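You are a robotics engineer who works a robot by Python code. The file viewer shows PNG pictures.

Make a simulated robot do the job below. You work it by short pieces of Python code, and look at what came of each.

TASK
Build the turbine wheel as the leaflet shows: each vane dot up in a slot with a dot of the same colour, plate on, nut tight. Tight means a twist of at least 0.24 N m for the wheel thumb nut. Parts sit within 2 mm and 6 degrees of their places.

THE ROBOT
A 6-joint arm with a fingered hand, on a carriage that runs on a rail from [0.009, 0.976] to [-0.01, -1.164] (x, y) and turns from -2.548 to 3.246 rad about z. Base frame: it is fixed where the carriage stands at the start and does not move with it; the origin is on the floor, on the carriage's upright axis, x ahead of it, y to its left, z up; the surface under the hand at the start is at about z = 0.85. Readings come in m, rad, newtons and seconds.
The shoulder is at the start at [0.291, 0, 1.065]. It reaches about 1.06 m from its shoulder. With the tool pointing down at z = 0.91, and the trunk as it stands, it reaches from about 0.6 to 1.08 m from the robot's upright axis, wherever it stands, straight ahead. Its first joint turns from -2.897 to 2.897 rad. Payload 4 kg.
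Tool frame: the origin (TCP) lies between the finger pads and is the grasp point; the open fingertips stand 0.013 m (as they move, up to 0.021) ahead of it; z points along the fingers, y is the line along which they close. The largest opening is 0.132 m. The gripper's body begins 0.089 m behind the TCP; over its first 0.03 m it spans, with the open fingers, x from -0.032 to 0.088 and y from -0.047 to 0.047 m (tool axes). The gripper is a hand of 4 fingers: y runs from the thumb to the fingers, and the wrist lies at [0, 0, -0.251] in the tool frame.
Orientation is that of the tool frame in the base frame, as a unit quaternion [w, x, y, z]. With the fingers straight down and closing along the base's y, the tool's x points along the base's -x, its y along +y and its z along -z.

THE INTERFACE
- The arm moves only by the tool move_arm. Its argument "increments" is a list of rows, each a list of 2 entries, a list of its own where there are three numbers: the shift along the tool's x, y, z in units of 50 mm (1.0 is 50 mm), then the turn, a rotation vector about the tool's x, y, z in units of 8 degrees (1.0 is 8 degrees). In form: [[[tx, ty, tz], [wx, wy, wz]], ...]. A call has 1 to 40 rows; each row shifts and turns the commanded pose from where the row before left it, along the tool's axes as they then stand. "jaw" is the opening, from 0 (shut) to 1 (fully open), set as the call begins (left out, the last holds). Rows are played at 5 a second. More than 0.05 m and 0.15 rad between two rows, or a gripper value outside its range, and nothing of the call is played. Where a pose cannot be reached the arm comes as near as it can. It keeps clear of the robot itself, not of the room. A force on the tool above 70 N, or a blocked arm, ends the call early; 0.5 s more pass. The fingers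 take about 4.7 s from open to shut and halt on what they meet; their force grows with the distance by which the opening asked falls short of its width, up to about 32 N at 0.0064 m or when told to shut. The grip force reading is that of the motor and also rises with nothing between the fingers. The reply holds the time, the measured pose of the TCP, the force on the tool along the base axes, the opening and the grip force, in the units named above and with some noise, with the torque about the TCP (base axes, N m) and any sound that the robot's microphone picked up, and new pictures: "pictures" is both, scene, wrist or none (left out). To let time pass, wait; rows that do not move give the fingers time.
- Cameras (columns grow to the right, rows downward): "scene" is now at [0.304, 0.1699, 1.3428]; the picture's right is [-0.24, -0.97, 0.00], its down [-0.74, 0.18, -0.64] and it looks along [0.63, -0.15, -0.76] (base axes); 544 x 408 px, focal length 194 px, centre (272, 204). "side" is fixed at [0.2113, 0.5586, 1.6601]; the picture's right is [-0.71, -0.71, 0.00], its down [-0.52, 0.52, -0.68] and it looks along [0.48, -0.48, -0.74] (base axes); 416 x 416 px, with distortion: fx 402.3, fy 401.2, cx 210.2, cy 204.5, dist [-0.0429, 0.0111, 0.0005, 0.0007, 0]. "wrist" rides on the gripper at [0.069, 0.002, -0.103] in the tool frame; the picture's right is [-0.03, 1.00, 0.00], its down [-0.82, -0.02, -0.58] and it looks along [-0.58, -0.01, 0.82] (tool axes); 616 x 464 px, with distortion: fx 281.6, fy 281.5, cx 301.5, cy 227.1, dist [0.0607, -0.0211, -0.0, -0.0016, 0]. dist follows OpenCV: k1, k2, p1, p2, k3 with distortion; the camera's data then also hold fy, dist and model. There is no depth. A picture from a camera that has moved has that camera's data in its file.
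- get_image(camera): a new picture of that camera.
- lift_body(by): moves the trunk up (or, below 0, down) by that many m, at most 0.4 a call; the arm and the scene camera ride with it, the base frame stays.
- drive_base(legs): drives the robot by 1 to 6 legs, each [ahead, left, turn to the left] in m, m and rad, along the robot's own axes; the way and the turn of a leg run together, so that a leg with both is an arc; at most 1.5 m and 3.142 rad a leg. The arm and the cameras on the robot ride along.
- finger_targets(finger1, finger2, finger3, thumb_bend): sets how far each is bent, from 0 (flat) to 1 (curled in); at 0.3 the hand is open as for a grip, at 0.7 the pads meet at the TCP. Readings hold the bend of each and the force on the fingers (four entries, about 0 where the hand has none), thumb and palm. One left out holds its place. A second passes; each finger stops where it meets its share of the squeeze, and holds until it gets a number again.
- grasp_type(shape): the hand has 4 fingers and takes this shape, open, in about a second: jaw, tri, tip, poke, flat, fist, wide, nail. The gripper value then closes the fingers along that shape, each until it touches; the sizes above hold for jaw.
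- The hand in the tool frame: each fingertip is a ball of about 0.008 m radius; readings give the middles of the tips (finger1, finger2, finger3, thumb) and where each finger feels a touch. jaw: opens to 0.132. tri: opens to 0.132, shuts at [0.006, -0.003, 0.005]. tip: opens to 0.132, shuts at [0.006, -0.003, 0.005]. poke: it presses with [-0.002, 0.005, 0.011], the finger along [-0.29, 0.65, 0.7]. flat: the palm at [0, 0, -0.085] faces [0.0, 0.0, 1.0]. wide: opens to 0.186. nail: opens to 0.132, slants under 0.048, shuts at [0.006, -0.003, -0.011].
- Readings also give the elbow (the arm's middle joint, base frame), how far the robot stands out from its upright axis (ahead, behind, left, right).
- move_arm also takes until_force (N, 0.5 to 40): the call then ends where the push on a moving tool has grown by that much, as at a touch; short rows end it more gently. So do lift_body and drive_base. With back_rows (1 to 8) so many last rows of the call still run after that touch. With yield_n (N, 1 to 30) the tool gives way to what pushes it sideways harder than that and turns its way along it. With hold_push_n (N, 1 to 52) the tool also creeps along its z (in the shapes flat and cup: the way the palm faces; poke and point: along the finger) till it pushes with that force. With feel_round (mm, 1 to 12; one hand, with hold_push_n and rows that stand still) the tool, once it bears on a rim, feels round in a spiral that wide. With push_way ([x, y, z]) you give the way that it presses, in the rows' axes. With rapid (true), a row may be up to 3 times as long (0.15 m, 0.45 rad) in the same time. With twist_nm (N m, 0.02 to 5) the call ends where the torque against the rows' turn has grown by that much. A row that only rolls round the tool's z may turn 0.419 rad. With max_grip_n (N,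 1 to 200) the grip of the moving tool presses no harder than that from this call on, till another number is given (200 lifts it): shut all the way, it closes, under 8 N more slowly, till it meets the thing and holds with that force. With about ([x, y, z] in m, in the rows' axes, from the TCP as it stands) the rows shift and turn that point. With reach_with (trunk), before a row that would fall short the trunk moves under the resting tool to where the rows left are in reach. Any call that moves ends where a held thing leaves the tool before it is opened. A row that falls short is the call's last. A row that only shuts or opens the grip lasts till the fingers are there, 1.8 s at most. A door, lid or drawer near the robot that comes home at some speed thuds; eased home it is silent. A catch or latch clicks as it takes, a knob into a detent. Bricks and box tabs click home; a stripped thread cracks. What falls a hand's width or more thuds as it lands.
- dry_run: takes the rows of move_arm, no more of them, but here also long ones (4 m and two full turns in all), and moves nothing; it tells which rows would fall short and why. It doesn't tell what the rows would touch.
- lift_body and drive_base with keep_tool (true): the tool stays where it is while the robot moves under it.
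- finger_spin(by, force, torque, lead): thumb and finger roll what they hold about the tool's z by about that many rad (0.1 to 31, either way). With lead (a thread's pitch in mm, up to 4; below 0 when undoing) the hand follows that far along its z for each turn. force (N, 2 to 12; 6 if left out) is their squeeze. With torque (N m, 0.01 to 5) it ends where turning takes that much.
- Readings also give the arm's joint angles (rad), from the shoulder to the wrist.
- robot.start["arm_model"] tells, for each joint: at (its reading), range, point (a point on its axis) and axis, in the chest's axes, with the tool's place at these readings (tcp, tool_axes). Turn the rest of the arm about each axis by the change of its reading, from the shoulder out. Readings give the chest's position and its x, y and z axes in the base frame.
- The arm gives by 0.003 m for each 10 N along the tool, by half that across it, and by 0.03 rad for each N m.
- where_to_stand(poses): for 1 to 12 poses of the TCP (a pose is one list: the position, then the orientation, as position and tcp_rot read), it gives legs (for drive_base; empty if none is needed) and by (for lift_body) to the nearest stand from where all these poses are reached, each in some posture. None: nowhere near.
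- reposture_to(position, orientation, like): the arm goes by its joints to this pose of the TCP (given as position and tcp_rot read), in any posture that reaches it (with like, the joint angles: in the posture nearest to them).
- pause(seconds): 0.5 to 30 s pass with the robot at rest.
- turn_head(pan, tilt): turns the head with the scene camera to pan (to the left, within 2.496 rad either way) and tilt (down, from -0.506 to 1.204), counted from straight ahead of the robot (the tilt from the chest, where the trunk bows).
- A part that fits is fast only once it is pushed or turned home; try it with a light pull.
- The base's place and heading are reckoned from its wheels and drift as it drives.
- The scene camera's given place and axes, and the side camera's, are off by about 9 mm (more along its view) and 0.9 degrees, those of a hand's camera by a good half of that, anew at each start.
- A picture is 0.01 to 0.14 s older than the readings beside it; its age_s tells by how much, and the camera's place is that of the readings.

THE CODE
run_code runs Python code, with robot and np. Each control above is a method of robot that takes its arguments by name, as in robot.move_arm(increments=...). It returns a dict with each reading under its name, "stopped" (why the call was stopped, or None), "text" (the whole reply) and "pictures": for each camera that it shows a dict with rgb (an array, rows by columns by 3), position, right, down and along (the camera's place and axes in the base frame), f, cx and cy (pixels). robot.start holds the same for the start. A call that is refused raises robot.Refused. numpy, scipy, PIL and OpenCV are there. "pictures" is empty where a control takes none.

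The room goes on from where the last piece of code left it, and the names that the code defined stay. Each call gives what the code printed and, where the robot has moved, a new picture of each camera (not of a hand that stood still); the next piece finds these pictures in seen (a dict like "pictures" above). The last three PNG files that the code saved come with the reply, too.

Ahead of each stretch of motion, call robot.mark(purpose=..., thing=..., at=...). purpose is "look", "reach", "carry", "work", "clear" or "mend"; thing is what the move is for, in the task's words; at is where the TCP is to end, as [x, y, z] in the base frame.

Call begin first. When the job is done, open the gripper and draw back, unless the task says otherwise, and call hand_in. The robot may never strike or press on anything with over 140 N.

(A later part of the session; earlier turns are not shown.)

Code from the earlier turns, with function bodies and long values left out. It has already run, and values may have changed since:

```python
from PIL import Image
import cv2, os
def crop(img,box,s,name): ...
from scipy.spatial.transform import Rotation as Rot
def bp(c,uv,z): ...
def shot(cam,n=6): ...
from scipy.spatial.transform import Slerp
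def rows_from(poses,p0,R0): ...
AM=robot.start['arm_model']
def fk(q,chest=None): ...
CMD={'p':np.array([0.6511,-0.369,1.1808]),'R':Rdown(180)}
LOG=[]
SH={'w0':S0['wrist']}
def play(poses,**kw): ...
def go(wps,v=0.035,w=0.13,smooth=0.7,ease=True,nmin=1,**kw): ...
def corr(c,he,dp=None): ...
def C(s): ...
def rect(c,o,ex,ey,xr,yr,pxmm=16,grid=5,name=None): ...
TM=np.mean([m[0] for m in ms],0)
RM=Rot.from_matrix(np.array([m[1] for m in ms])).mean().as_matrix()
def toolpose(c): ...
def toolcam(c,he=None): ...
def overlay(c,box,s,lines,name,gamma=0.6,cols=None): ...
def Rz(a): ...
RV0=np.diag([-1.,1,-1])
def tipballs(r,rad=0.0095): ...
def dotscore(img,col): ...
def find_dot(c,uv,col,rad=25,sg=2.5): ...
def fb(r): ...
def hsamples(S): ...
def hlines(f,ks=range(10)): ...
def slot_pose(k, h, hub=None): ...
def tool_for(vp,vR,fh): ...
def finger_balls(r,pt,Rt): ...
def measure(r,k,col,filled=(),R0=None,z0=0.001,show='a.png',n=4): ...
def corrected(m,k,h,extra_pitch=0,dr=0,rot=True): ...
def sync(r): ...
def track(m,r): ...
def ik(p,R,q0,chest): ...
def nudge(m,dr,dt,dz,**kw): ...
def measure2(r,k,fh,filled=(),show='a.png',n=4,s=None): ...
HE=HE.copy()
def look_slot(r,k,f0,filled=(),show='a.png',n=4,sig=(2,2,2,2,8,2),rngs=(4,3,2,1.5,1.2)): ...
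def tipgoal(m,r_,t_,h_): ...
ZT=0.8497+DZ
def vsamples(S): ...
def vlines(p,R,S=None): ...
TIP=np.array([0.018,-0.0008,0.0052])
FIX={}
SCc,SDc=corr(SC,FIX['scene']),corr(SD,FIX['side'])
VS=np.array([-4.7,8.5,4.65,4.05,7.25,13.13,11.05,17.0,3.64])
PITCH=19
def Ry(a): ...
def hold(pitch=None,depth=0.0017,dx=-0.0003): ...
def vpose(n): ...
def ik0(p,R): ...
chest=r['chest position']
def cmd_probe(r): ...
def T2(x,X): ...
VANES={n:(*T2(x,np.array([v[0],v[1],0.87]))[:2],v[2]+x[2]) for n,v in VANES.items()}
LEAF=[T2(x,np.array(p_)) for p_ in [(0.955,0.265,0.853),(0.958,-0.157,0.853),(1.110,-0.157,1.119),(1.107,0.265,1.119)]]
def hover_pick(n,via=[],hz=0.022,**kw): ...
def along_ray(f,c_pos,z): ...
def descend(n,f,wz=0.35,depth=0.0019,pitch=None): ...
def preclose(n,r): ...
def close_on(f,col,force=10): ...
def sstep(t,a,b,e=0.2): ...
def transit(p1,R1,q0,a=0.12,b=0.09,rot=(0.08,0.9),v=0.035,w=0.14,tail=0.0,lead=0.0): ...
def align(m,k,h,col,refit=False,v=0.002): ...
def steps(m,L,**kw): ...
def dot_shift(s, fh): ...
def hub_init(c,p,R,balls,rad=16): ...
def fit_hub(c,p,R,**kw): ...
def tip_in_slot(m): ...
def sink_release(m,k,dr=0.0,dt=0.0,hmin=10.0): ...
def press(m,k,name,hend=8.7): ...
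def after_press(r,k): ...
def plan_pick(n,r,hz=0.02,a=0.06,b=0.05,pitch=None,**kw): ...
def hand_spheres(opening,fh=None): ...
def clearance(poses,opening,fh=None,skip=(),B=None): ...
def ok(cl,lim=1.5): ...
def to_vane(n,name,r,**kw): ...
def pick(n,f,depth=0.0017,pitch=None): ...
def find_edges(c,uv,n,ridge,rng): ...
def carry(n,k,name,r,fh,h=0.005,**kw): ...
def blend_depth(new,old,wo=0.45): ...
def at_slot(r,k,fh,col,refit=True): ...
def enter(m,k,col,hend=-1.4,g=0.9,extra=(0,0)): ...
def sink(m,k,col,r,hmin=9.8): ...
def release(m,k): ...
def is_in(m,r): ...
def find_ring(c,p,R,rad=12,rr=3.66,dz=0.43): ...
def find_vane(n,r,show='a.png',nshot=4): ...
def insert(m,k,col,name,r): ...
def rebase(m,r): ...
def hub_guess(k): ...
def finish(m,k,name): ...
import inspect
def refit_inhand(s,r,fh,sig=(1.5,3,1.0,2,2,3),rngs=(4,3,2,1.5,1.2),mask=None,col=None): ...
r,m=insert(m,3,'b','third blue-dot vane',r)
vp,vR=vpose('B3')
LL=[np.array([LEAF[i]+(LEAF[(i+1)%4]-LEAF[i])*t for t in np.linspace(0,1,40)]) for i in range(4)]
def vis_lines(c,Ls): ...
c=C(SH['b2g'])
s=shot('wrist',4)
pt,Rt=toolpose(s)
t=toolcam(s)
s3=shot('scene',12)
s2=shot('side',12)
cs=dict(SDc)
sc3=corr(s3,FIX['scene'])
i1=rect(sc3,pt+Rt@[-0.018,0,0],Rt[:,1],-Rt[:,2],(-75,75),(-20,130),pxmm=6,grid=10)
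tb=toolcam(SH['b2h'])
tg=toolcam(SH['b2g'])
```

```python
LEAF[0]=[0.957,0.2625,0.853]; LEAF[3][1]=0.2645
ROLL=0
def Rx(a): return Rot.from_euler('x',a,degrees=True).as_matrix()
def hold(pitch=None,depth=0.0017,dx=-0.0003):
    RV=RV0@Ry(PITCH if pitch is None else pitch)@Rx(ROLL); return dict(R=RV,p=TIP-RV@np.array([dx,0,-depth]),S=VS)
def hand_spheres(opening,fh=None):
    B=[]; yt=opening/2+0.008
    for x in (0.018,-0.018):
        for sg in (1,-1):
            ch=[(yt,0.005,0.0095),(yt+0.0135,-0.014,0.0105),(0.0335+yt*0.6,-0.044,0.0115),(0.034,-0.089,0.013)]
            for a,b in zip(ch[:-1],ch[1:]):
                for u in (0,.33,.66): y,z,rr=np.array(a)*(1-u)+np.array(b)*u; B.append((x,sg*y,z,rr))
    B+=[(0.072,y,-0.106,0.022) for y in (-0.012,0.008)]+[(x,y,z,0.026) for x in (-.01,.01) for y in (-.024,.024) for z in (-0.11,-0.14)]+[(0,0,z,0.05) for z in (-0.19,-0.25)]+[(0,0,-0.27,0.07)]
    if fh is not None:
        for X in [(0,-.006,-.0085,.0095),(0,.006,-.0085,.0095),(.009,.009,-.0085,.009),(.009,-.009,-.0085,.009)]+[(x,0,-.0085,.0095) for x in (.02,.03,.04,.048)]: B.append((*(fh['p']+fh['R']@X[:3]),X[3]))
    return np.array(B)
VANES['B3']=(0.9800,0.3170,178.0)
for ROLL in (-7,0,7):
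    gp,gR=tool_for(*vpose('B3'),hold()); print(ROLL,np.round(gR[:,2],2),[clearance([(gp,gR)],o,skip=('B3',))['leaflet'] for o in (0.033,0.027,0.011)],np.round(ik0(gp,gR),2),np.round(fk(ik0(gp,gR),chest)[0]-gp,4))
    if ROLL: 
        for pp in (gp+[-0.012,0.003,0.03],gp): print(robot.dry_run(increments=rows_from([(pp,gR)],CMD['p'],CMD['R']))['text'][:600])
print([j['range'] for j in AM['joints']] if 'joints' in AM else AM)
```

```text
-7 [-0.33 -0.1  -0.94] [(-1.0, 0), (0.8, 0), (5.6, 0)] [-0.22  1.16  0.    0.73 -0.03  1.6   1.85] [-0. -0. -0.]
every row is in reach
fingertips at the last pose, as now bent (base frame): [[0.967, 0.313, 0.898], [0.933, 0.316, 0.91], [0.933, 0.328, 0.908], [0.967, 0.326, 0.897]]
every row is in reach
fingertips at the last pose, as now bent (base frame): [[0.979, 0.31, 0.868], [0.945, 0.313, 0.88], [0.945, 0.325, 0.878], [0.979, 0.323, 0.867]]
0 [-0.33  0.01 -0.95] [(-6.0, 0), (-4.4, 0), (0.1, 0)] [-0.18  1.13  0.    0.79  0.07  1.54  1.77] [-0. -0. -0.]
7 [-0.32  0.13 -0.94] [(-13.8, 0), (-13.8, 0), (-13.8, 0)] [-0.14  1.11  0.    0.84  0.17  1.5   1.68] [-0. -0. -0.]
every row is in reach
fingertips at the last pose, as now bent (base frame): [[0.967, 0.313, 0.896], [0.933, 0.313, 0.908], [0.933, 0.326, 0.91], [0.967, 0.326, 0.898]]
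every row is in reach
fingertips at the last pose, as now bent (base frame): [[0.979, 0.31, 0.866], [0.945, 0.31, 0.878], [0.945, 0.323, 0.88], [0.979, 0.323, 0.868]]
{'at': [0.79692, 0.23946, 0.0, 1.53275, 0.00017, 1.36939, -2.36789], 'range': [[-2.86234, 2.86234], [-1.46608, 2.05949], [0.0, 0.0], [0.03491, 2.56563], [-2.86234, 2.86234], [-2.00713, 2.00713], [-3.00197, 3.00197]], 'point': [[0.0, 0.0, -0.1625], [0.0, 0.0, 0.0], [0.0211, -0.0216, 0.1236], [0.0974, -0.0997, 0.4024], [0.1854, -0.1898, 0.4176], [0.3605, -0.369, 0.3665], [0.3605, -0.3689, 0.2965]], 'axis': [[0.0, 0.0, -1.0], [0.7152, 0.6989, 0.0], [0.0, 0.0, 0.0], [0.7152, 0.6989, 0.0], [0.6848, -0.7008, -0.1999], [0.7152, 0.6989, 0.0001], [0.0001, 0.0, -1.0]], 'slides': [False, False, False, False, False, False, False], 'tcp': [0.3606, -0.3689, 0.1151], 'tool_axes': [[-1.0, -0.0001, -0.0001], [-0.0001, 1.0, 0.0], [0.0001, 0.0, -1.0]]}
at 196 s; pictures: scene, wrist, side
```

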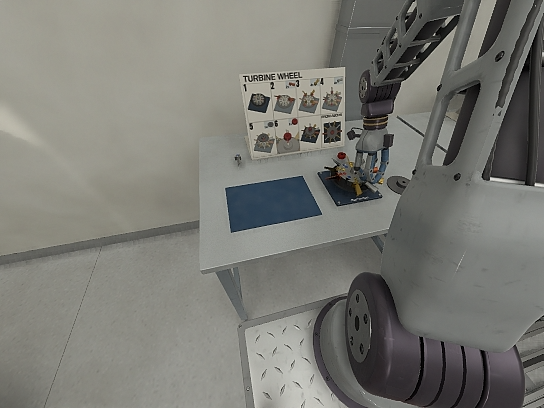

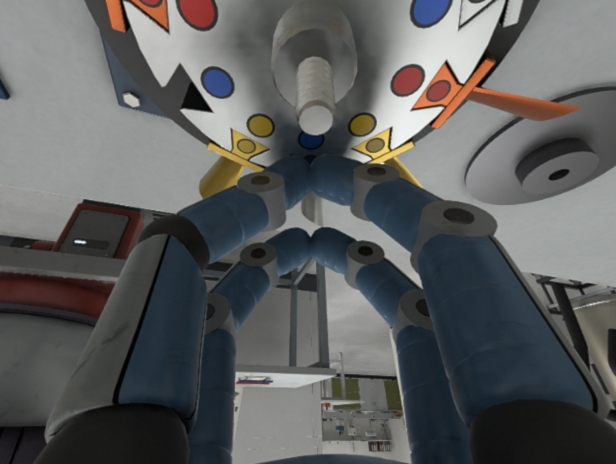

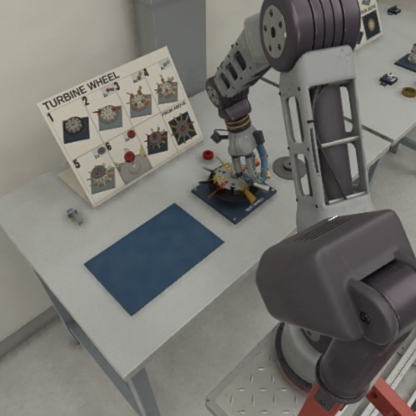

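```python
ROLL=-7
def transit(p1,R1,q0,a=0.12,b=0.09,rot=(0.08,0.9),v=0.035,w=0.14,tail=0.0,lead=0.0):
    V3=lambda x:np.array([0,0,x],float) if np.ndim(x)==0 else np.array(x,float)
    a,b,tv,lv=V3(a),V3(b),V3(tail),V3(lead); tail=np.linalg.norm(tv); lead=np.linalg.norm(lv)
    p0,R0=CMD['p'],CMD['R']; p1=np.array(p1,float); pe=p1+tv; ps=p0+lv
    d=(np.degrees(np.arctan2(R1[1,1],R1[0,1])-np.arctan2(R0[1,1],R0[0,1]))+180)%360-180
    T=np.linspace(0,1,400)[:,None]; Pp=(1-T)**3*ps+3*(1-T)**2*T*(ps+a)+3*(1-T)*T**2*(pe+b)+T**3*pe; T=T[:,0]
    for dps in sorted([d,d-360*np.sign(d)],key=abs):
        sl=Slerp([0,1],Rot.from_matrix(np.array([R0,Rz(-dps)@R1]))); 
        def Rof(t):
            u=np.clip(sstep(t,*rot),0,1); return Rot.from_rotvec(np.radians(dps)*u[:,None]*[0,0,1])*sl(u)
        RR=Rof(T); dr=(RR[:-1].inv()*RR[1:]).magnitude(); dp=np.linalg.norm(np.diff(Pp,axis=0),axis=1); sp=np.cumsum(dp)
        vl=np.minimum(v,np.sqrt(2*0.010*(np.minimum(sp+lead,sp[-1]-sp+tail*0.5)+0.0008)))
        cs=np.r_[0,np.cumsum(np.maximum(dp/vl,dr/w))]; n=int(np.ceil(cs[-1])); tt=np.interp(np.arange(1,n+1)/n*cs[-1],cs,T)
        poses=[(np.array([np.interp(x,T,Pp[:,k]) for k in range(3)]),M) for x,M in zip(tt,Rof(tt).as_matrix())]
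        if lead: poses=[(p0+lv*0.3,R0),(ps,R0)]+poses
        if tail: poses+=[(p1+tv*0.4,R1),(p1,R1)]
        q=np.array(q0,float); Q=[]
        for p_,R_ in poses: q=ik(p_,R_,q,chest); Q.append(q)
        Q=np.array(Q)
        if np.abs(Q[:,6]).max()<2.99 and np.abs(Q[:,4]).max()<2.0: break
    else: raise RuntimeError('no way: %s'%Q[:,6])
    print(' plan rows',len(poses),'turn %.0f'%dps,'j7',np.round([Q[:,6].min(),Q[:,6].max()],2),'j6 min %.2f'%Q[:,5].min(),'max dq %.2f'%np.abs(np.diff(Q,axis=0)).max(),'top z %.3f'%Pp[:,2].max()); return poses
gp,gR=tool_for(*vpose('B3'),hold())
poses=transit(gp+[-0.006,0.005,0.024],gR,r['joint angles'],a=[-0.01,0.0,0.12],b=[-0.14,0.02,0.07],tail=[-0.004,0.001,0.003],lead=0.006)
print(clearance(poses[2:],0.027)); print([clearance([p_],0.027)['leaflet'][0] for p_ in poses]); print([clearance([p_],0.027)['vanes'][0] for p_ in poses]);print([clearance([p_],0.027)['stud'][0] for p_ in poses])
print(robot.dry_run(increments=rows_from(poses,CMD['p'],CMD['R']))['text'])
```

```text
plan rows 22 turn -20 j7 [0.98 1.86] j6 min 1.04 max dq 0.15 top z 1.000
{'stud': (22.9, 1), 'hub': (21.2, 0), 'seated': (22.2, (0, 4)), 'leaflet': (12.1, 19), 'vanes': (14.0, (19, 'B3'))}
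[215.4, 217.4, 225.6, 231.8, 229.9, 222.4, 211.9, 199.3, 185.1, 169.6, 152.7, 134.4, 114.5, 92.7, 70.2, 50.1, 37.2, 35.1, 26.6, 16.4, 13.8, 12.1]
[369.5, 371.0, 375.1, 369.9, 352.0, 329.6, 305.4, 280.7, 256.2, 230.0, 200.6, 171.9, 143.2, 114.4, 87.3, 63.6, 42.5, 29.8, 21.9, 17.0, 15.2, 14.0]
[24.7, 24.8, 28.0, 22.9, 25.9, 44.4, 70.1, 97.7, 122.1, 148.8, 177.1, 205.8, 233.7, 261.9, 290.0, 317.3, 342.7, 362.6, 373.5, 378.3, 379.0, 379.5]
every row is in reach
fingertips at the last pose, as now bent (base frame): [[0.973, 0.315, 0.892], [0.939, 0.317, 0.904], [0.939, 0.33, 0.902], [0.973, 0.328, 0.891]]
at 196 s; pictures: scene, wrist, side
```

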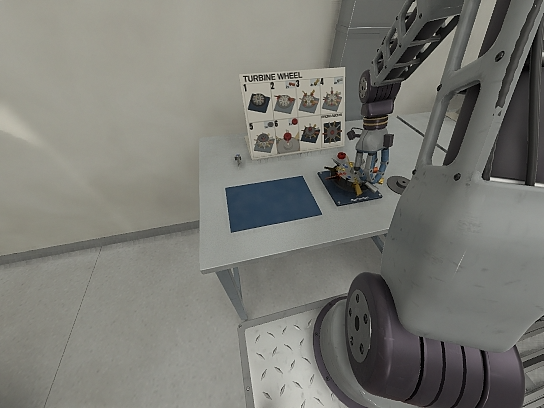

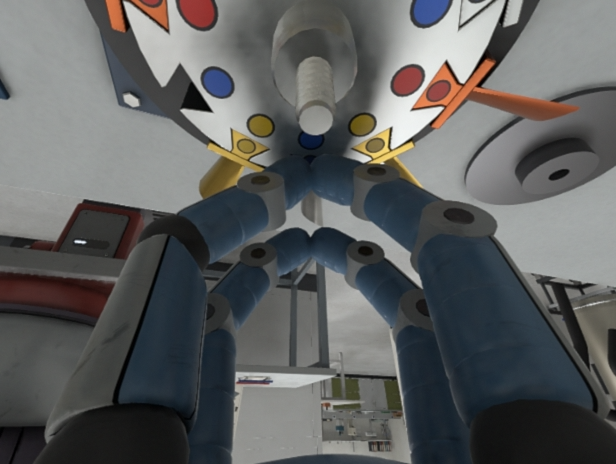

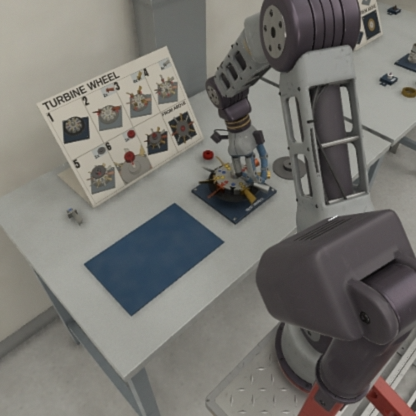

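```python
print(bp(sc3,np.array([[5.,264],[100,246],[196,228]]),0.0), bp(sc3,np.array([[200.,137],[240,136]]),ZT))
B=hand_spheres(0.027); print(max((p+B[:,:3]@R.T)[:,0].max()+0.07 for p,R in poses+[(gp,gR)]))
```

```text
[[1.3109 2.0256 0.    ]
 [1.3104 1.4242 0.    ]
 [1.308  0.7195 0.    ]] [[1.1878 0.4677 0.8518]
 [1.155  0.2833 0.8518]]
1.1382682153183872
at 196 s; pictures: none, as the robot has not moved
```

```python
robot.mark(purpose='reach',thing='fourth blue-dot vane',at=list(map(float,gp)))
r=play(poses,jaw=0.205); f=find_vane('B3',r,show='b.png'); SH['b3h']=shot('wrist',4)
```

```text
t 201.1 pos [0.9585, 0.3225, 0.9025] err mm [-0.5 -0.5  0.8] rot err [ 0.21 -0.07  0.35] F [0.0, 0.7, -0.1] T [0.03, 0.02, 0.01] open 0.0287 grip 0.0 ff [0.1, 0.0, 0.0, 0.0, 0.1, 0.1] q [-0.227, 1.112, 0.0, 0.777, -0.028, 1.602, 1.847] STOP: None
   extra {"joints allow a turn about the tool's z of": [1.047, -4.712]}
B3 p [0.9811 0.3183 0.8665] ypr [176.99   0.24  -0.09] rms 0.40 n 248 sd [0.11 0.03 0.15 0.1  0.12 0.11]
   ring 0.08 moved [ 1.1  1.3 -2.1] -1.0
at 201 s; pictures: scene, wrist, side, b.png
```

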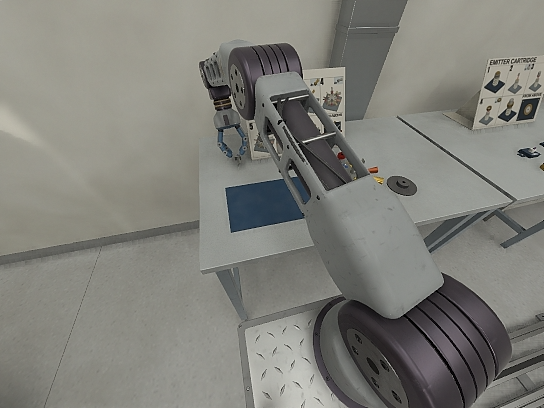

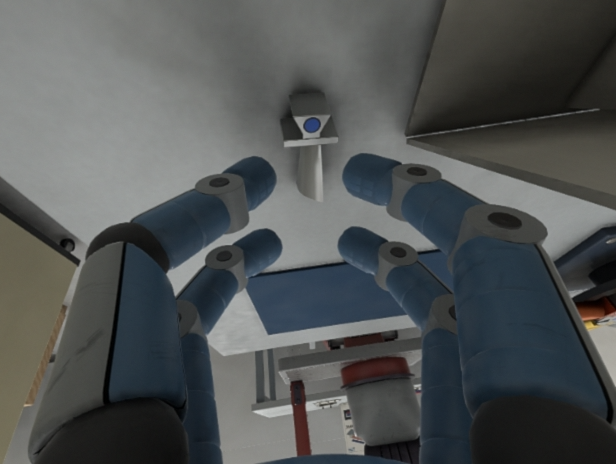

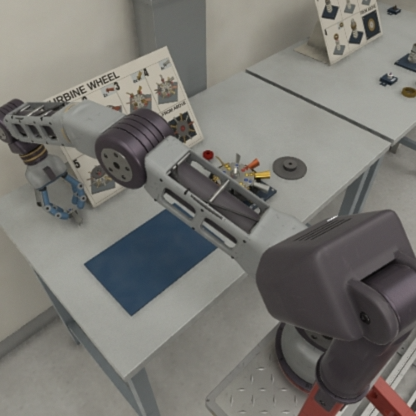

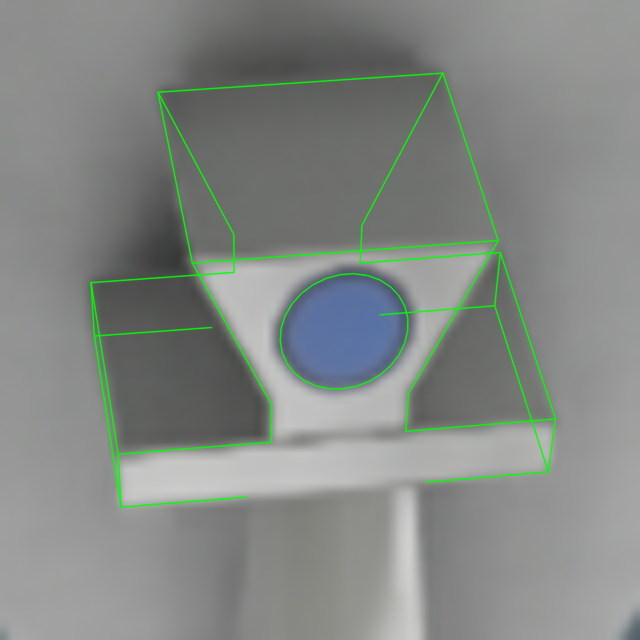

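```python
c=C(SH['b3h']); overlay(c,(370,60,616,220),5,vis_lines(c,[np.array([LEAF[0]+(LEAF[3]-LEAF[0])*t for t in np.linspace(0,1,80)])]),'a.png')
for zt in (ZT,ZT-0.002): print(bp(c,np.array([[406.,135],[420,88],[444,2]]),zt))
c['rgb']=c['rgb']; rect(c,[0.98,0.29,ZT-0.002],[0,-1,0],[1,0,0],(-50,50),(-40,60),pxmm=8,grid=5,name='b.png');
```

```text
[[0.9566 0.2629 0.8518]
 [0.983  0.2632 0.8518]
 [1.016  0.2643 0.8518]]
[[0.9549 0.2617 0.8498]
 [0.9818 0.2621 0.8498]
 [1.0153 0.2632 0.8498]]
at 201 s; pictures: a.png, b.png
```

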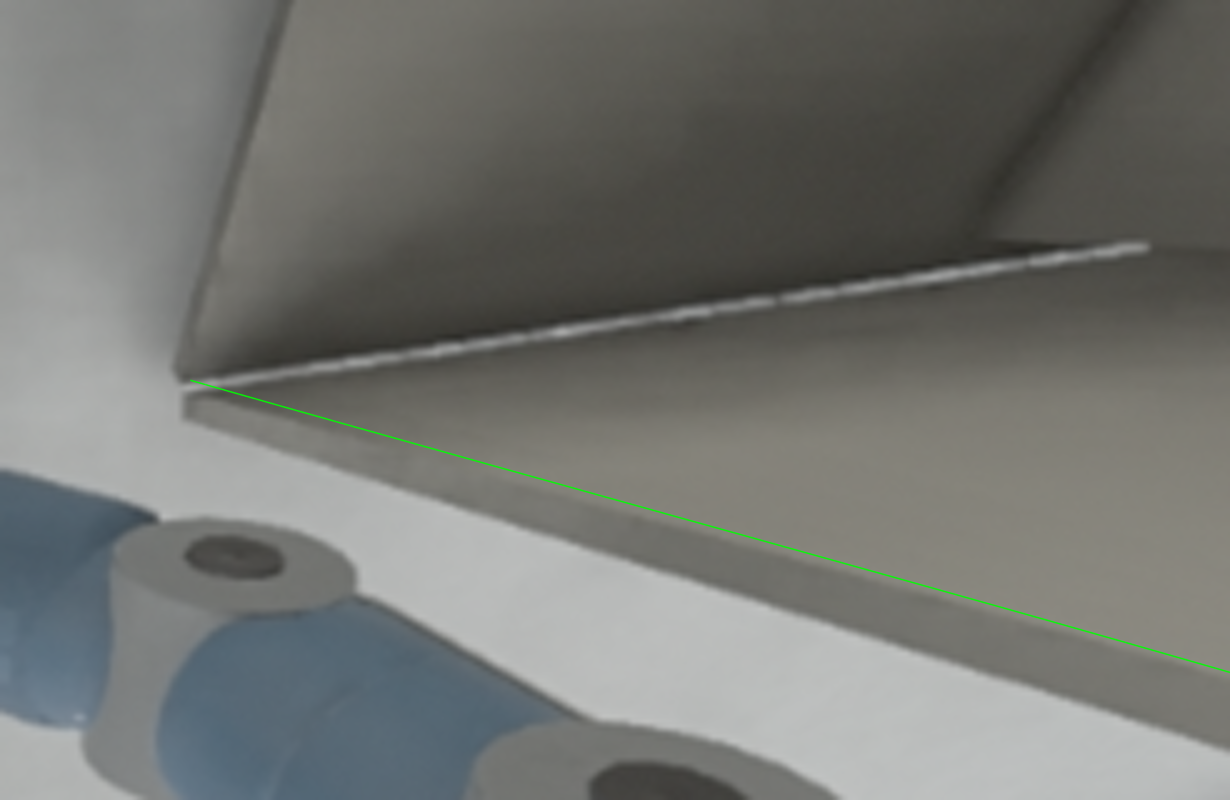

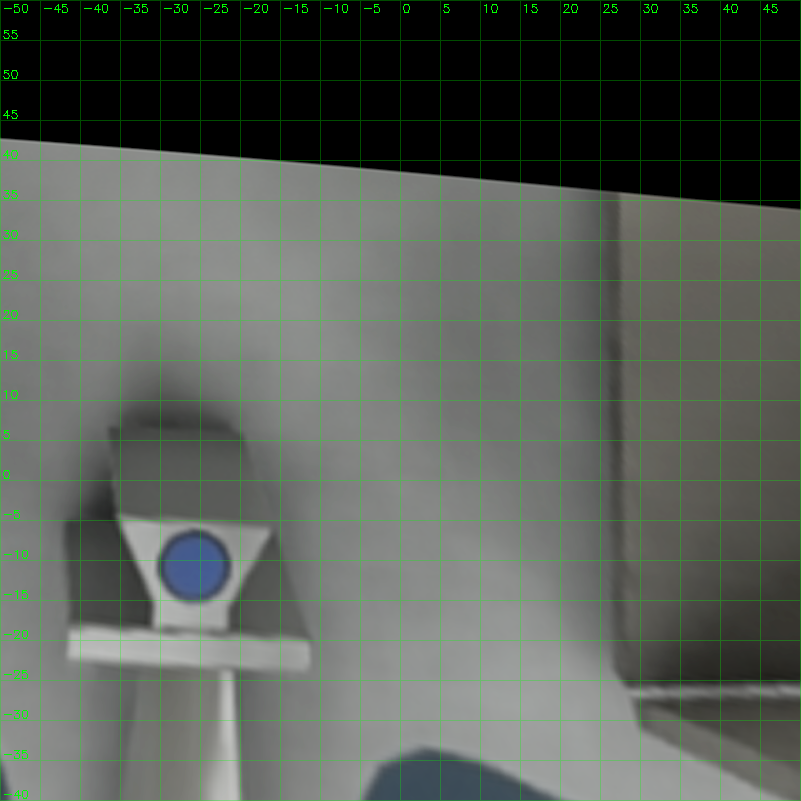

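```python
z=vpose('B3')[0][2]*0.5+f['p'][2]*0.5; cam=f['pt']+f['Rt']@(TM+RM@HE[:3]); p=along_ray(f,cam,z); VANES['B3']=(p[0],p[1],f['ypr'][0])
gp,gR=tool_for(p,Rz(f['ypr'][0]),hold(None,0.0013)); e=(f['pt']-CMD['p'])*0.5; g=gp-e+[0,0.0012,0]
print(clearance([(g+[0,0.001,0.009],gR),(g,gR)],0.0287,skip=('B3',)))
r=go([(g+[0,0.001,0.009],gR),(g,gR)],v=0.005,ease=False,smooth=0.3,until_force=3.5)
if r['stopped']: CMD['p']=cmd_probe(r)
f=preclose('B3',r); fb(r)
```

```text
{'stud': (380.5, 1), 'hub': (323.0, 1), 'seated': (292.2, (1, 9)), 'leaflet': (2.6, 1)}
t 202.7 pos [0.966, 0.3217, 0.8771] err mm [-1.5  1.1  0.6] rot err [ 0.15 -0.02  0.31] F [0.8, 0.2, -0.3] T [0.03, 0.01, 0.01] open 0.0287 grip 0.1 ff [0.0, 0.0, 0.0, 0.1, 0.0, 0.1] q [-0.22, 1.169, 0.0, 0.723, -0.023, 1.6, 1.859] STOP: None
   extra {"joints allow a turn about the tool's z of": [1.047, -4.712]}
B3 p [0.9816 0.3184 0.8681] ypr [178.03   0.36   0.02] rms 0.35 n 220 sd [0.16 0.02 0.15 0.11 0.12 0.13]
   ring 0.03 moved [-0.2 -0.1 -0.5] 1.0
   ball in vane axes [ 0.66 -3.12  0.14]  by table height: z -0.4
  bend [0.62, 0.62, 0.62, 0.61] ff [0.0, 0.0, 0.0, 0.1, 0.0, 0.1] tips [0.0177, 0.021, 0.0058] [0.0183, -0.0216, 0.0048] touch None open 0.0287 None
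at 203 s; pictures: scene, wrist, side, a.png
```

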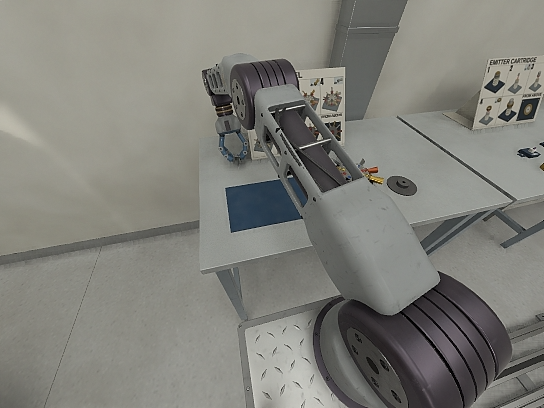

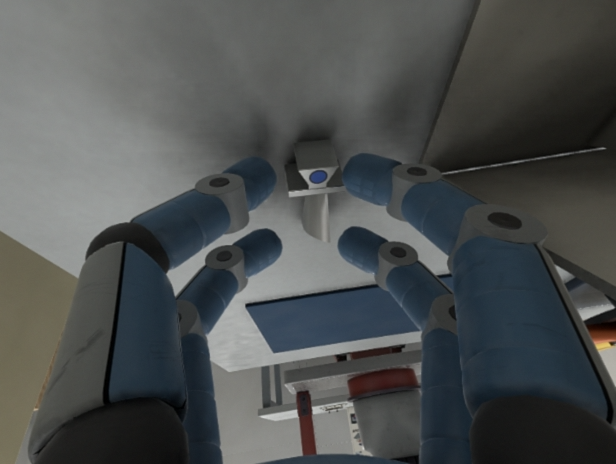

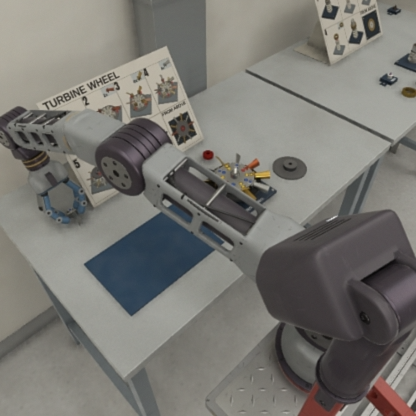

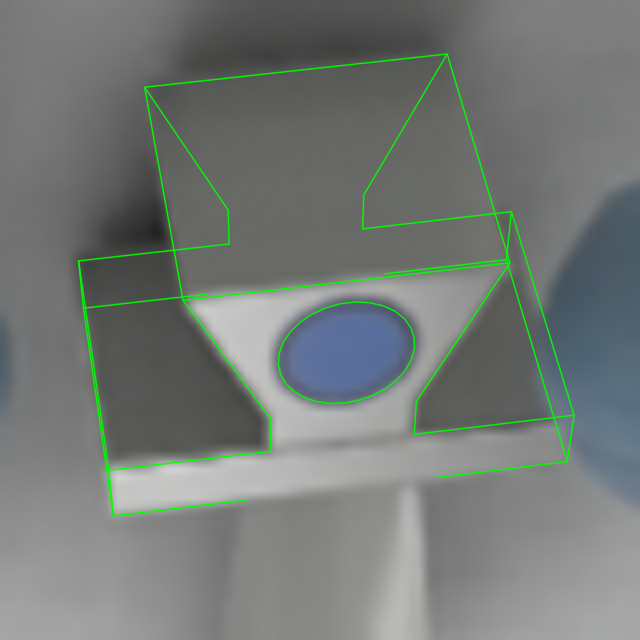

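```python
b=f['R'].T@(f['pt']+f['Rt']@TIP-f['p'])*1e3; d=f['R']@(np.array([-0.3,-0.6,-1.6])-b)*1e-3*0.85
r=go([(CMD['p']+d,CMD['R'])],jaw=0.185); f=preclose('B3',r)
b=f['R'].T@(f['pt']+f['Rt']@TIP-f['p'])*1e3
if -2.0<b[0]<1.5 and abs(b[1])<2.2 and -2.6<b[2]<-0.9: r,fh=close_on(f,'b')
```

```text
t 203.4 pos [0.967, 0.3176, 0.8764] err mm [-1.2 -0.8  1.3] rot err [ 0.15 -0.02  0.31] F [0.3, 0.4, -0.5] T [-0.03, 0.01, -0.01] open 0.0254 grip 0.0 ff [0.0, 0.0, 0.0, 0.0, 0.1, 0.1] q [-0.216, 1.175, 0.0, 0.714, -0.024, 1.604, 1.855] STOP: None
   extra {"joints allow a turn about the tool's z of": [1.047, -4.712]}
B3 p [0.9826 0.3189 0.8677] ypr [177.3    0.38   0.01] rms 0.33 n 180 sd [0.15 0.02 0.15 0.13 0.12 0.18]
   ring 0.03 moved [ 0.7  0.5 -0.9] 0.3
   ball in vane axes [-0.21 -0.33 -1.49]  by table height: z -2.44
t 204.7 pos [0.9671, 0.3178, 0.8765] err mm [-1.1 -0.6  1.4] rot err [ 0.15 -0.02  0.31] F [0.3, 0.1, 1.1] T [0.03, -0.03, 0.02] open 0.0079 grip 4.9 ff [5.5, 0.0, 0.0, 0.1, 4.9, 0.0] q [-0.216, 1.175, 0.0, 0.714, -0.024, 1.604, 1.855] STOP: None
   extra {'mean force': [0.0, 0.1, 0.33], 'touch': [[0.0199, 0.0079, 0.0051], None, None, [0.0203, -0.0076, 0.0057]], "joints allow a turn about the tool's z of": [1.047, -4.712]}
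  bend [0.67, 0.71, 0.71, 0.67] ff [5.5, 0.0, 0.0, 0.1, 4.9, 0.0] tips [0.0179, 0.0125, 0.0062] [0.0183, -0.0131, 0.0066] touch [[0.0199, 0.0079, 0.0051], None, None, [0.0203, -0.0076, 0.0057]] open 0.0079 None
  in hand [17.64 -1.33  3.86] [179.5 -20.6 173.6] ring 0.03 rms 0.30 n 93 shift (vane axes) [-0.32 -1.02 -0.18] turn [0.2 1.1 0.6]
at 205 s; pictures: scene, wrist, side, a.png
```

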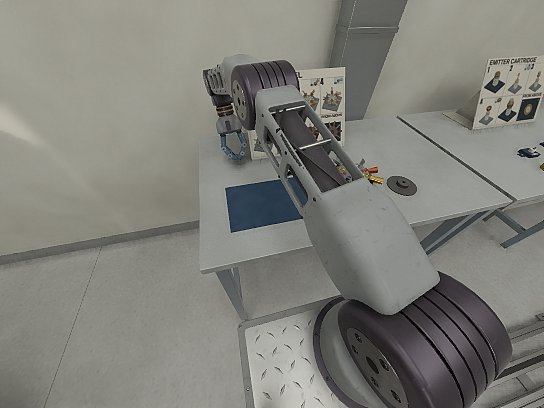

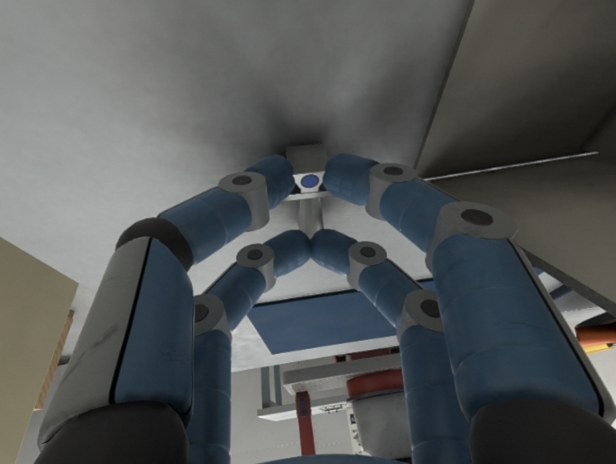

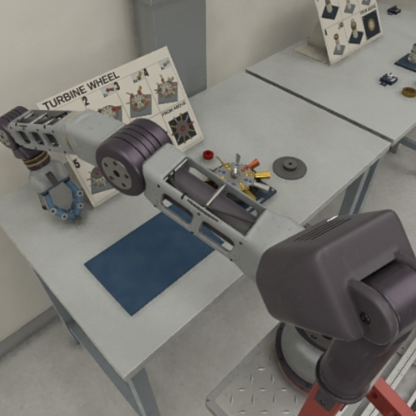

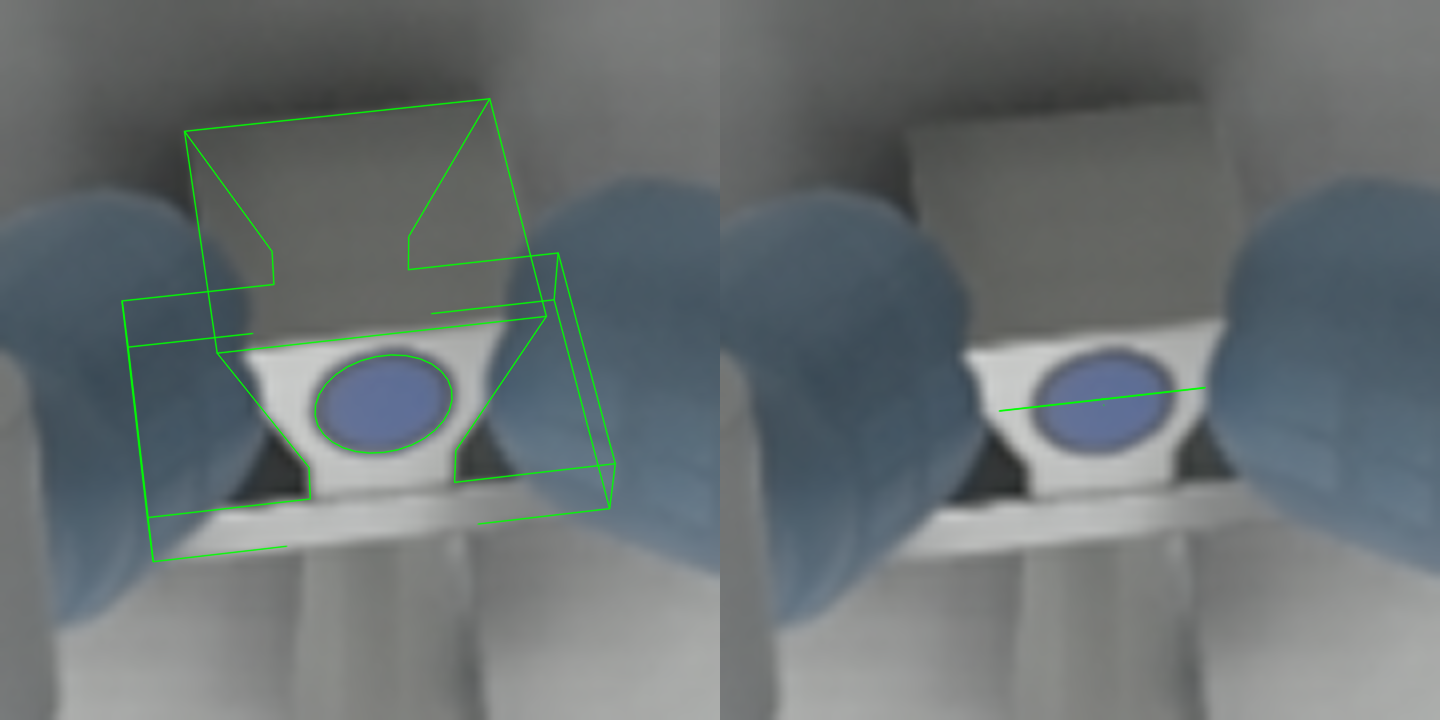

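```python
rr_=robot.get_image(camera='wrist'); print({k:rr_.get(k) for k in ('clock','opening','grip_force','finger forces')})
print([(l['opening'],l['grip_force']) for l in LOG if 'mean force' in l and l['grip_force']>2])
tp,tR=tool_for(*slot_pose(1,0.005,hub_guess(1)),fh)
poses=transit(tp,tR,r['joint angles'],a=[-0.05,0.02,0.14],b=0.07,tail=0.005,lead=[0,0.001,0.008],rot=(0.15,0.9)); print(clearance(poses,0.012,fh,skip=('B3',))); print([clearance([p_],0.012,fh)['leaflet'][0] for p_ in poses])
print(robot.dry_run(increments=rows_from(poses,CMD['p'],CMD['R']))['text'])
```

```text
{'clock': None, 'opening': None, 'grip_force': None, 'finger forces': None}
[(0.0119, 4.1), (0.0114, 4.4), (0.0116, 9.9), (0.0107, 10.4), (0.0101, 10.1), (0.0104, 7.4), (0.0106, 8.5), (0.0119, 4.8), (0.0107, 10.1), (0.0079, 4.9)]
 plan rows 20 turn -52 j7 [1.85 2.08] j6 min 1.15 max dq 0.14 top z 0.998
{'stud': (22.9, 19), 'hub': (3.7, 19), 'seated': (5.8, (19, 0)), 'leaflet': (5.8, 0)}
[5.8, 6.1, 11.1, 26.0, 15.1, 24.7, 45.3, 68.4, 90.8, 112.5, 133.7, 154.4, 174.6, 194.5, 213.5, 226.5, 228.7, 225.0, 223.5, 222.5]
every row is in reach
fingertips at the last pose, as now bent (base frame): [[0.693, -0.019, 0.936], [0.68, 0.012, 0.951], [0.692, 0.02, 0.949], [0.714, -0.005, 0.933]]
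at 205 s; pictures: scene, wrist, side
```

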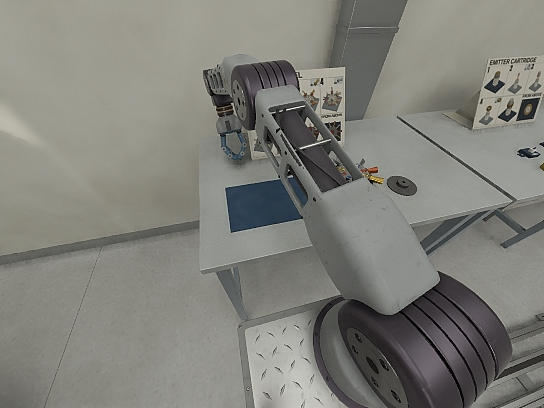

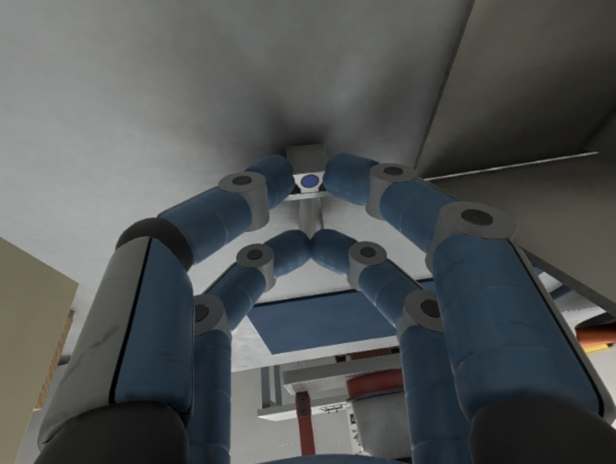

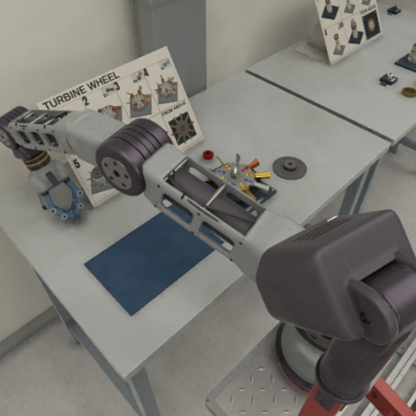

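```python
poses=transit(tp,tR,r['joint angles'],a=[-0.10,0.03,0.12],b=0.07,tail=0.005,lead=[0,0.001,0.008],rot=(0.18,0.9)); print([clearance([p_],0.012,fh)['leaflet'][0] for p_ in poses[:8]]); assert ok(clearance(poses,0.012,fh,skip=('B3',)))
robot.mark(purpose='carry',thing='fourth blue-dot vane',at=list(map(float,tp-[0,0,0.010])))
r=play(poses); fb(r); VANES.pop('B3'); m=at_slot(r,1,fh,'b')
```

```text
plan rows 20 turn -52 j7 [1.86 2.08] j6 min 1.15 max dq 0.15 top z 0.992
[5.8, 6.1, 13.6, 28.7, 24.9, 36.1, 56.2, 78.4]
 clear {'stud': (22.9, 19), 'hub': (3.7, 19), 'seated': (5.8, (19, 0)), 'leaflet': (5.8, 0)}
t 209.0 pos [0.6956, 0.0018, 0.9465] err mm [-1.2  1.2  0.2] rot err [0.22 0.13 0.14] F [0.9, 0.7, 0.5] T [0.03, 0.0, 0.06] open 0.0082 grip 5.0 ff [6.3, 0.0, 0.0, 0.0, 5.1, 0.0] q [0.452, 0.497, 0.0, 1.862, 0.084, 1.155, 2.042] STOP: None
   extra {'touch': [[0.0182, 0.008, 0.0055], None, None, [0.0199, -0.0097, 0.0051]], "joints allow a turn about the tool's z of": [0.873, -5.061]}
  bend [0.67, 0.71, 0.71, 0.67] ff [6.3, 0.0, 0.0, 0.0, 5.1, 0.0] tips [0.0179, 0.0125, 0.0062] [0.0177, -0.0128, 0.0048] touch [[0.0182, 0.008, 0.0055], None, None, [0.0199, -0.0097, 0.0051]] open 0.0082 None
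  in hand [17.52 -1.56  4.72] [-179.   -22.5  175. ] ring 0.05 rms 0.41 n 76 shift (vane axes) [ 0.41 -0.14 -0.79] turn [ 1.9  2.  -1.2]
 hub p [ 0.7324 -0.0492  0.915 ] ypr [89.65  0.    0.11] rms 0.23 n 181 sd [0.03 0.04 0.07 0.1  0.11 0.06]
 underside in slot axes mm [ 2.54 -1.19  5.75] turn deg [ 1.72  1.72 -1.17]
 true-cmd mm [-4.37  2.03  1.62] dq mrad [-4.9 -5.3  0.   6.9  2.4  0.7 -2.3] step [  11.1    9.2    0.   -55.9  359.   120.8 1056.4]
at 209 s; pictures: scene, wrist, side, a.png
```

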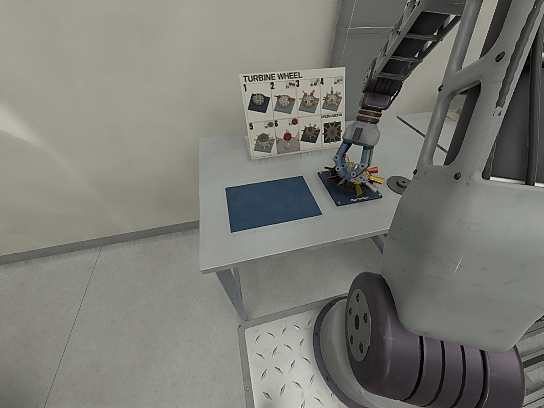

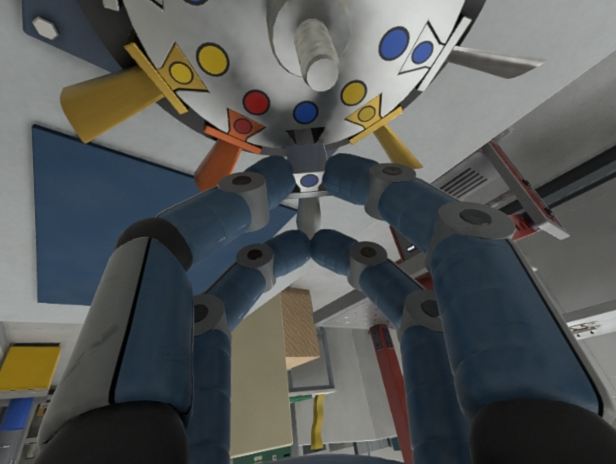

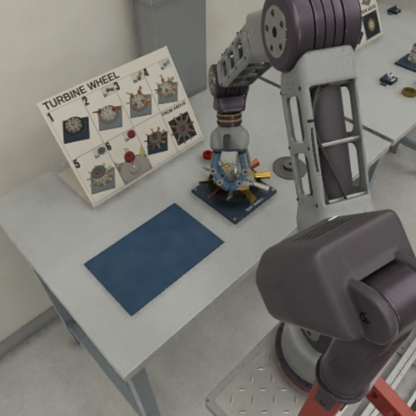

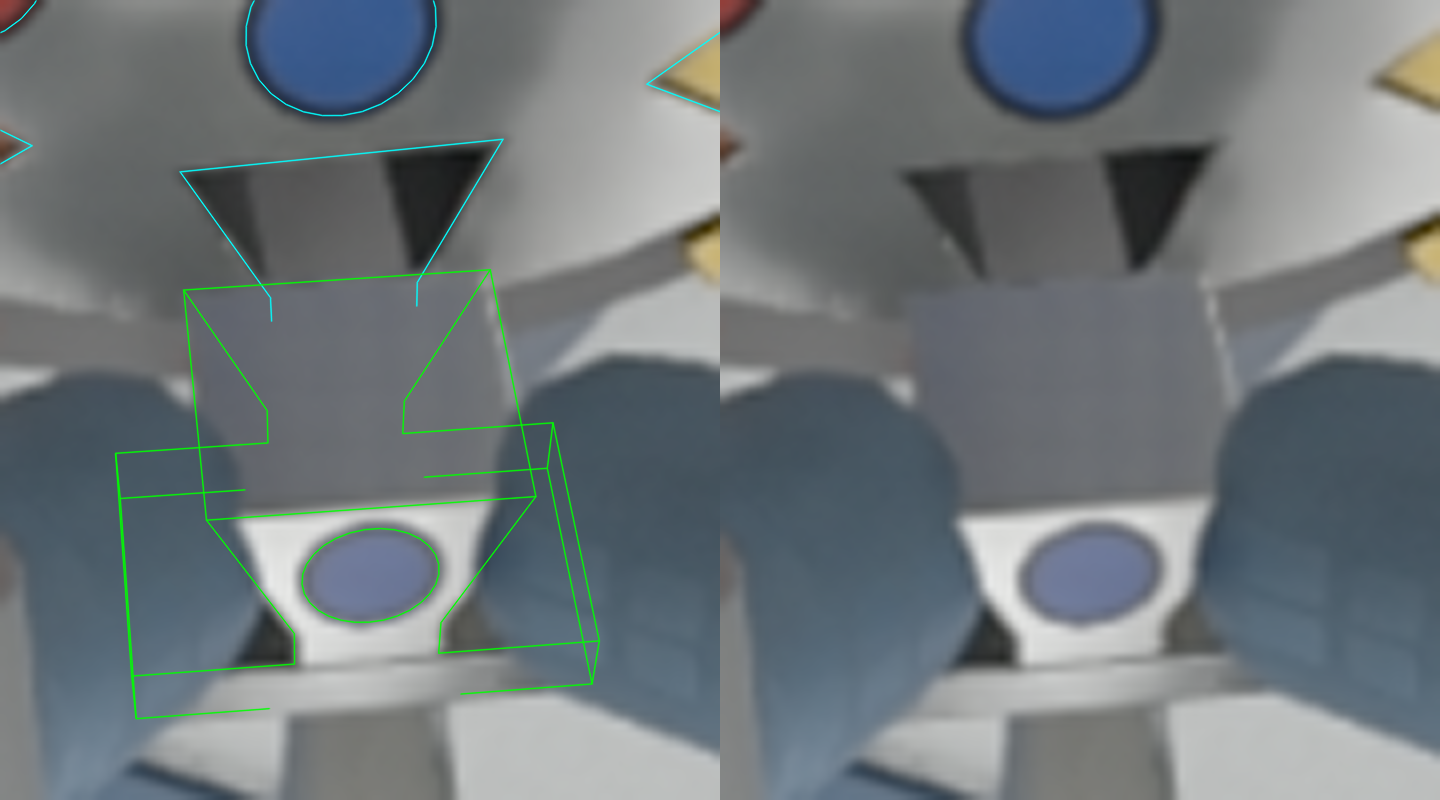

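```python
k=1
r,m=align(m,k,0.0012,'b')
if np.hypot(*m['bot'][:2])>0.002 and m['bot'][2]>0: r,m=align(m,k,0.001,'b')
os.rename('a.png','c.png')
r,m=enter(m,k,'b')
if abs(m['d'][1])>1.1 or abs(m['d'][0])>2.5 or r['contact_force'][2]>2.5 or np.hypot(*m['bot'][:2])>0.0014: print('NOT IN YET')
else:
    os.rename('a.png','b.png'); r,m=sink(m,k,'b',r); print('in',is_in(m,r))
```

```text
t 210.2 pos [0.6967, -0.0032, 0.9417] err mm [-0.2  0.4 -0.5] rot err [-0.08 -0.24  0.18] F [0.3, -0.1, -0.7] T [0.02, 0.02, 0.03] open 0.0082 grip 4.3 ff [6.3, 0.1, 0.1, 0.0, 5.3, 0.1] q [0.473, 0.515, 0.0, 1.848, 0.105, 1.164, 1.983] STOP: None
   extra {'touch': [[0.0194, 0.0075, 0.0058], None, None, [0.0203, -0.0086, 0.0053]], "joints allow a turn about the tool's z of": [0.873, -4.887]}
  bend [0.67, 0.71, 0.71, 0.67] ff [6.3, 0.1, 0.1, 0.0, 5.3, 0.1] tips [0.0179, 0.0125, 0.0062] [0.0177, -0.0128, 0.0048] touch [[0.0194, 0.0075, 0.0058], None, None, [0.0203, -0.0086, 0.0053]] open 0.0082 None
 hub p [ 0.7317 -0.0494  0.9139] ypr [89.74  0.28 -0.03] rms 0.34 n 173 sd [0.03 0.03 0.06 0.08 0.1  0.05]
 underside in slot axes mm [-1.64  0.17  1.71] turn deg [-0.04  0.1  -0.01]
 true-cmd mm [-3.56  0.61  2.13] dq mrad [-4.9 -6.   0.   6.1 -0.7 -2.9  0.9] step [ 21.   18.7   0.  -13.2  24.1  12.6 -62.1]
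 top moved in hand px [0. 0.] match 1.00
t 211.2 pos [0.6956, -0.0018, 0.9403] err mm [-0.6  0.5  1.2] rot err [-0.13 -0.09  0.21] F [-0.7, 0.1, 0.3] T [-0.04, -0.01, 0.02] open 0.0082 grip 4.9 ff [5.3, 0.0, 0.1, 0.0, 5.3, 0.0] q [0.471, 0.518, 0.0, 1.852, 0.105, 1.157, 1.983] STOP: None
   extra {'touch': [[0.0194, 0.0084, 0.0051], None, None, [0.0196, -0.0095, 0.005]], "joints allow a turn about the tool's z of": [0.873, -4.887]}
  bend [0.67, 0.71, 0.71, 0.67] ff [5.3, 0.0, 0.1, 0.0, 5.3, 0.0] tips [0.0179, 0.0125, 0.0062] [0.0177, -0.0128, 0.0048] touch [[0.0194, 0.0084, 0.0051], None, None, [0.0196, -0.0095, 0.005]] open 0.0082 None
 hub p [ 0.7323 -0.0492  0.9156] ypr [89.79  0.28 -0.04] rms 0.35 n 171 sd [0.03 0.03 0.06 0.08 0.1  0.05]
 underside in slot axes mm [-0.85 -0.22 -1.43] turn deg [0.07 0.   0.03]
 true-cmd mm [-2.94  0.21  2.11] dq mrad [-5.4 -5.6  0.   4.2 -1.7 -1.4  0.7] step [-1.6  2.6  0.   5.9  1.  -8.6  0.2]
 top moved in hand px [0.  0.4] match 0.98
t 212.1 pos [0.6951, -0.0017, 0.9364] err mm [-0.5  0.2  1.8] rot err [-0.13 -0.09  0.21] F [1.5, 1.0, 1.9] T [-0.01, -0.1, 0.02] open 0.0083 grip 4.7 ff [6.0, 0.0, 0.1, 0.0, 8.9, 0.0] q [0.471, 0.524, 0.0, 1.857, 0.105, 1.147, 1.981] STOP: None
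   extra {'touch': [[0.0191, 0.0085, 0.0059], None, None, [0.0217, -0.0104, 0.0086]], "joints allow a turn about the tool's z of": [0.873, -4.887]}
  bend [0.67, 0.71, 0.71, 0.67] ff [6.0, 0.0, 0.1, 0.0, 8.9, 0.0] tips [0.0179, 0.0125, 0.0062] [0.0177, -0.0128, 0.0048] touch [[0.0191, 0.0085, 0.0059], None, None, [0.0217, -0.0104, 0.0086]] open 0.0083 None
 hub p [ 0.7323 -0.0497  0.914 ] ypr [89.7   0.32 -0.08] rms 0.38 n 162 sd [0.03 0.03 0.05 0.08 0.09 0.05]
 underside in slot axes mm [-0.32  0.24 -5.15] turn deg [0.02 0.17 0.02]
 true-cmd mm [-3.11 -0.03  2.9 ] dq mrad [-5.1 -5.3  0.   4.1 -2.3 -0.6 -0.3] step [ -0.2   5.6   0.    5.1   0.6 -10.7  -1.1]
 top moved in hand px [0.2 0.2] match 0.98
in True
at 212 s; pictures: scene, wrist, side, c.png, b.png, a.png
```

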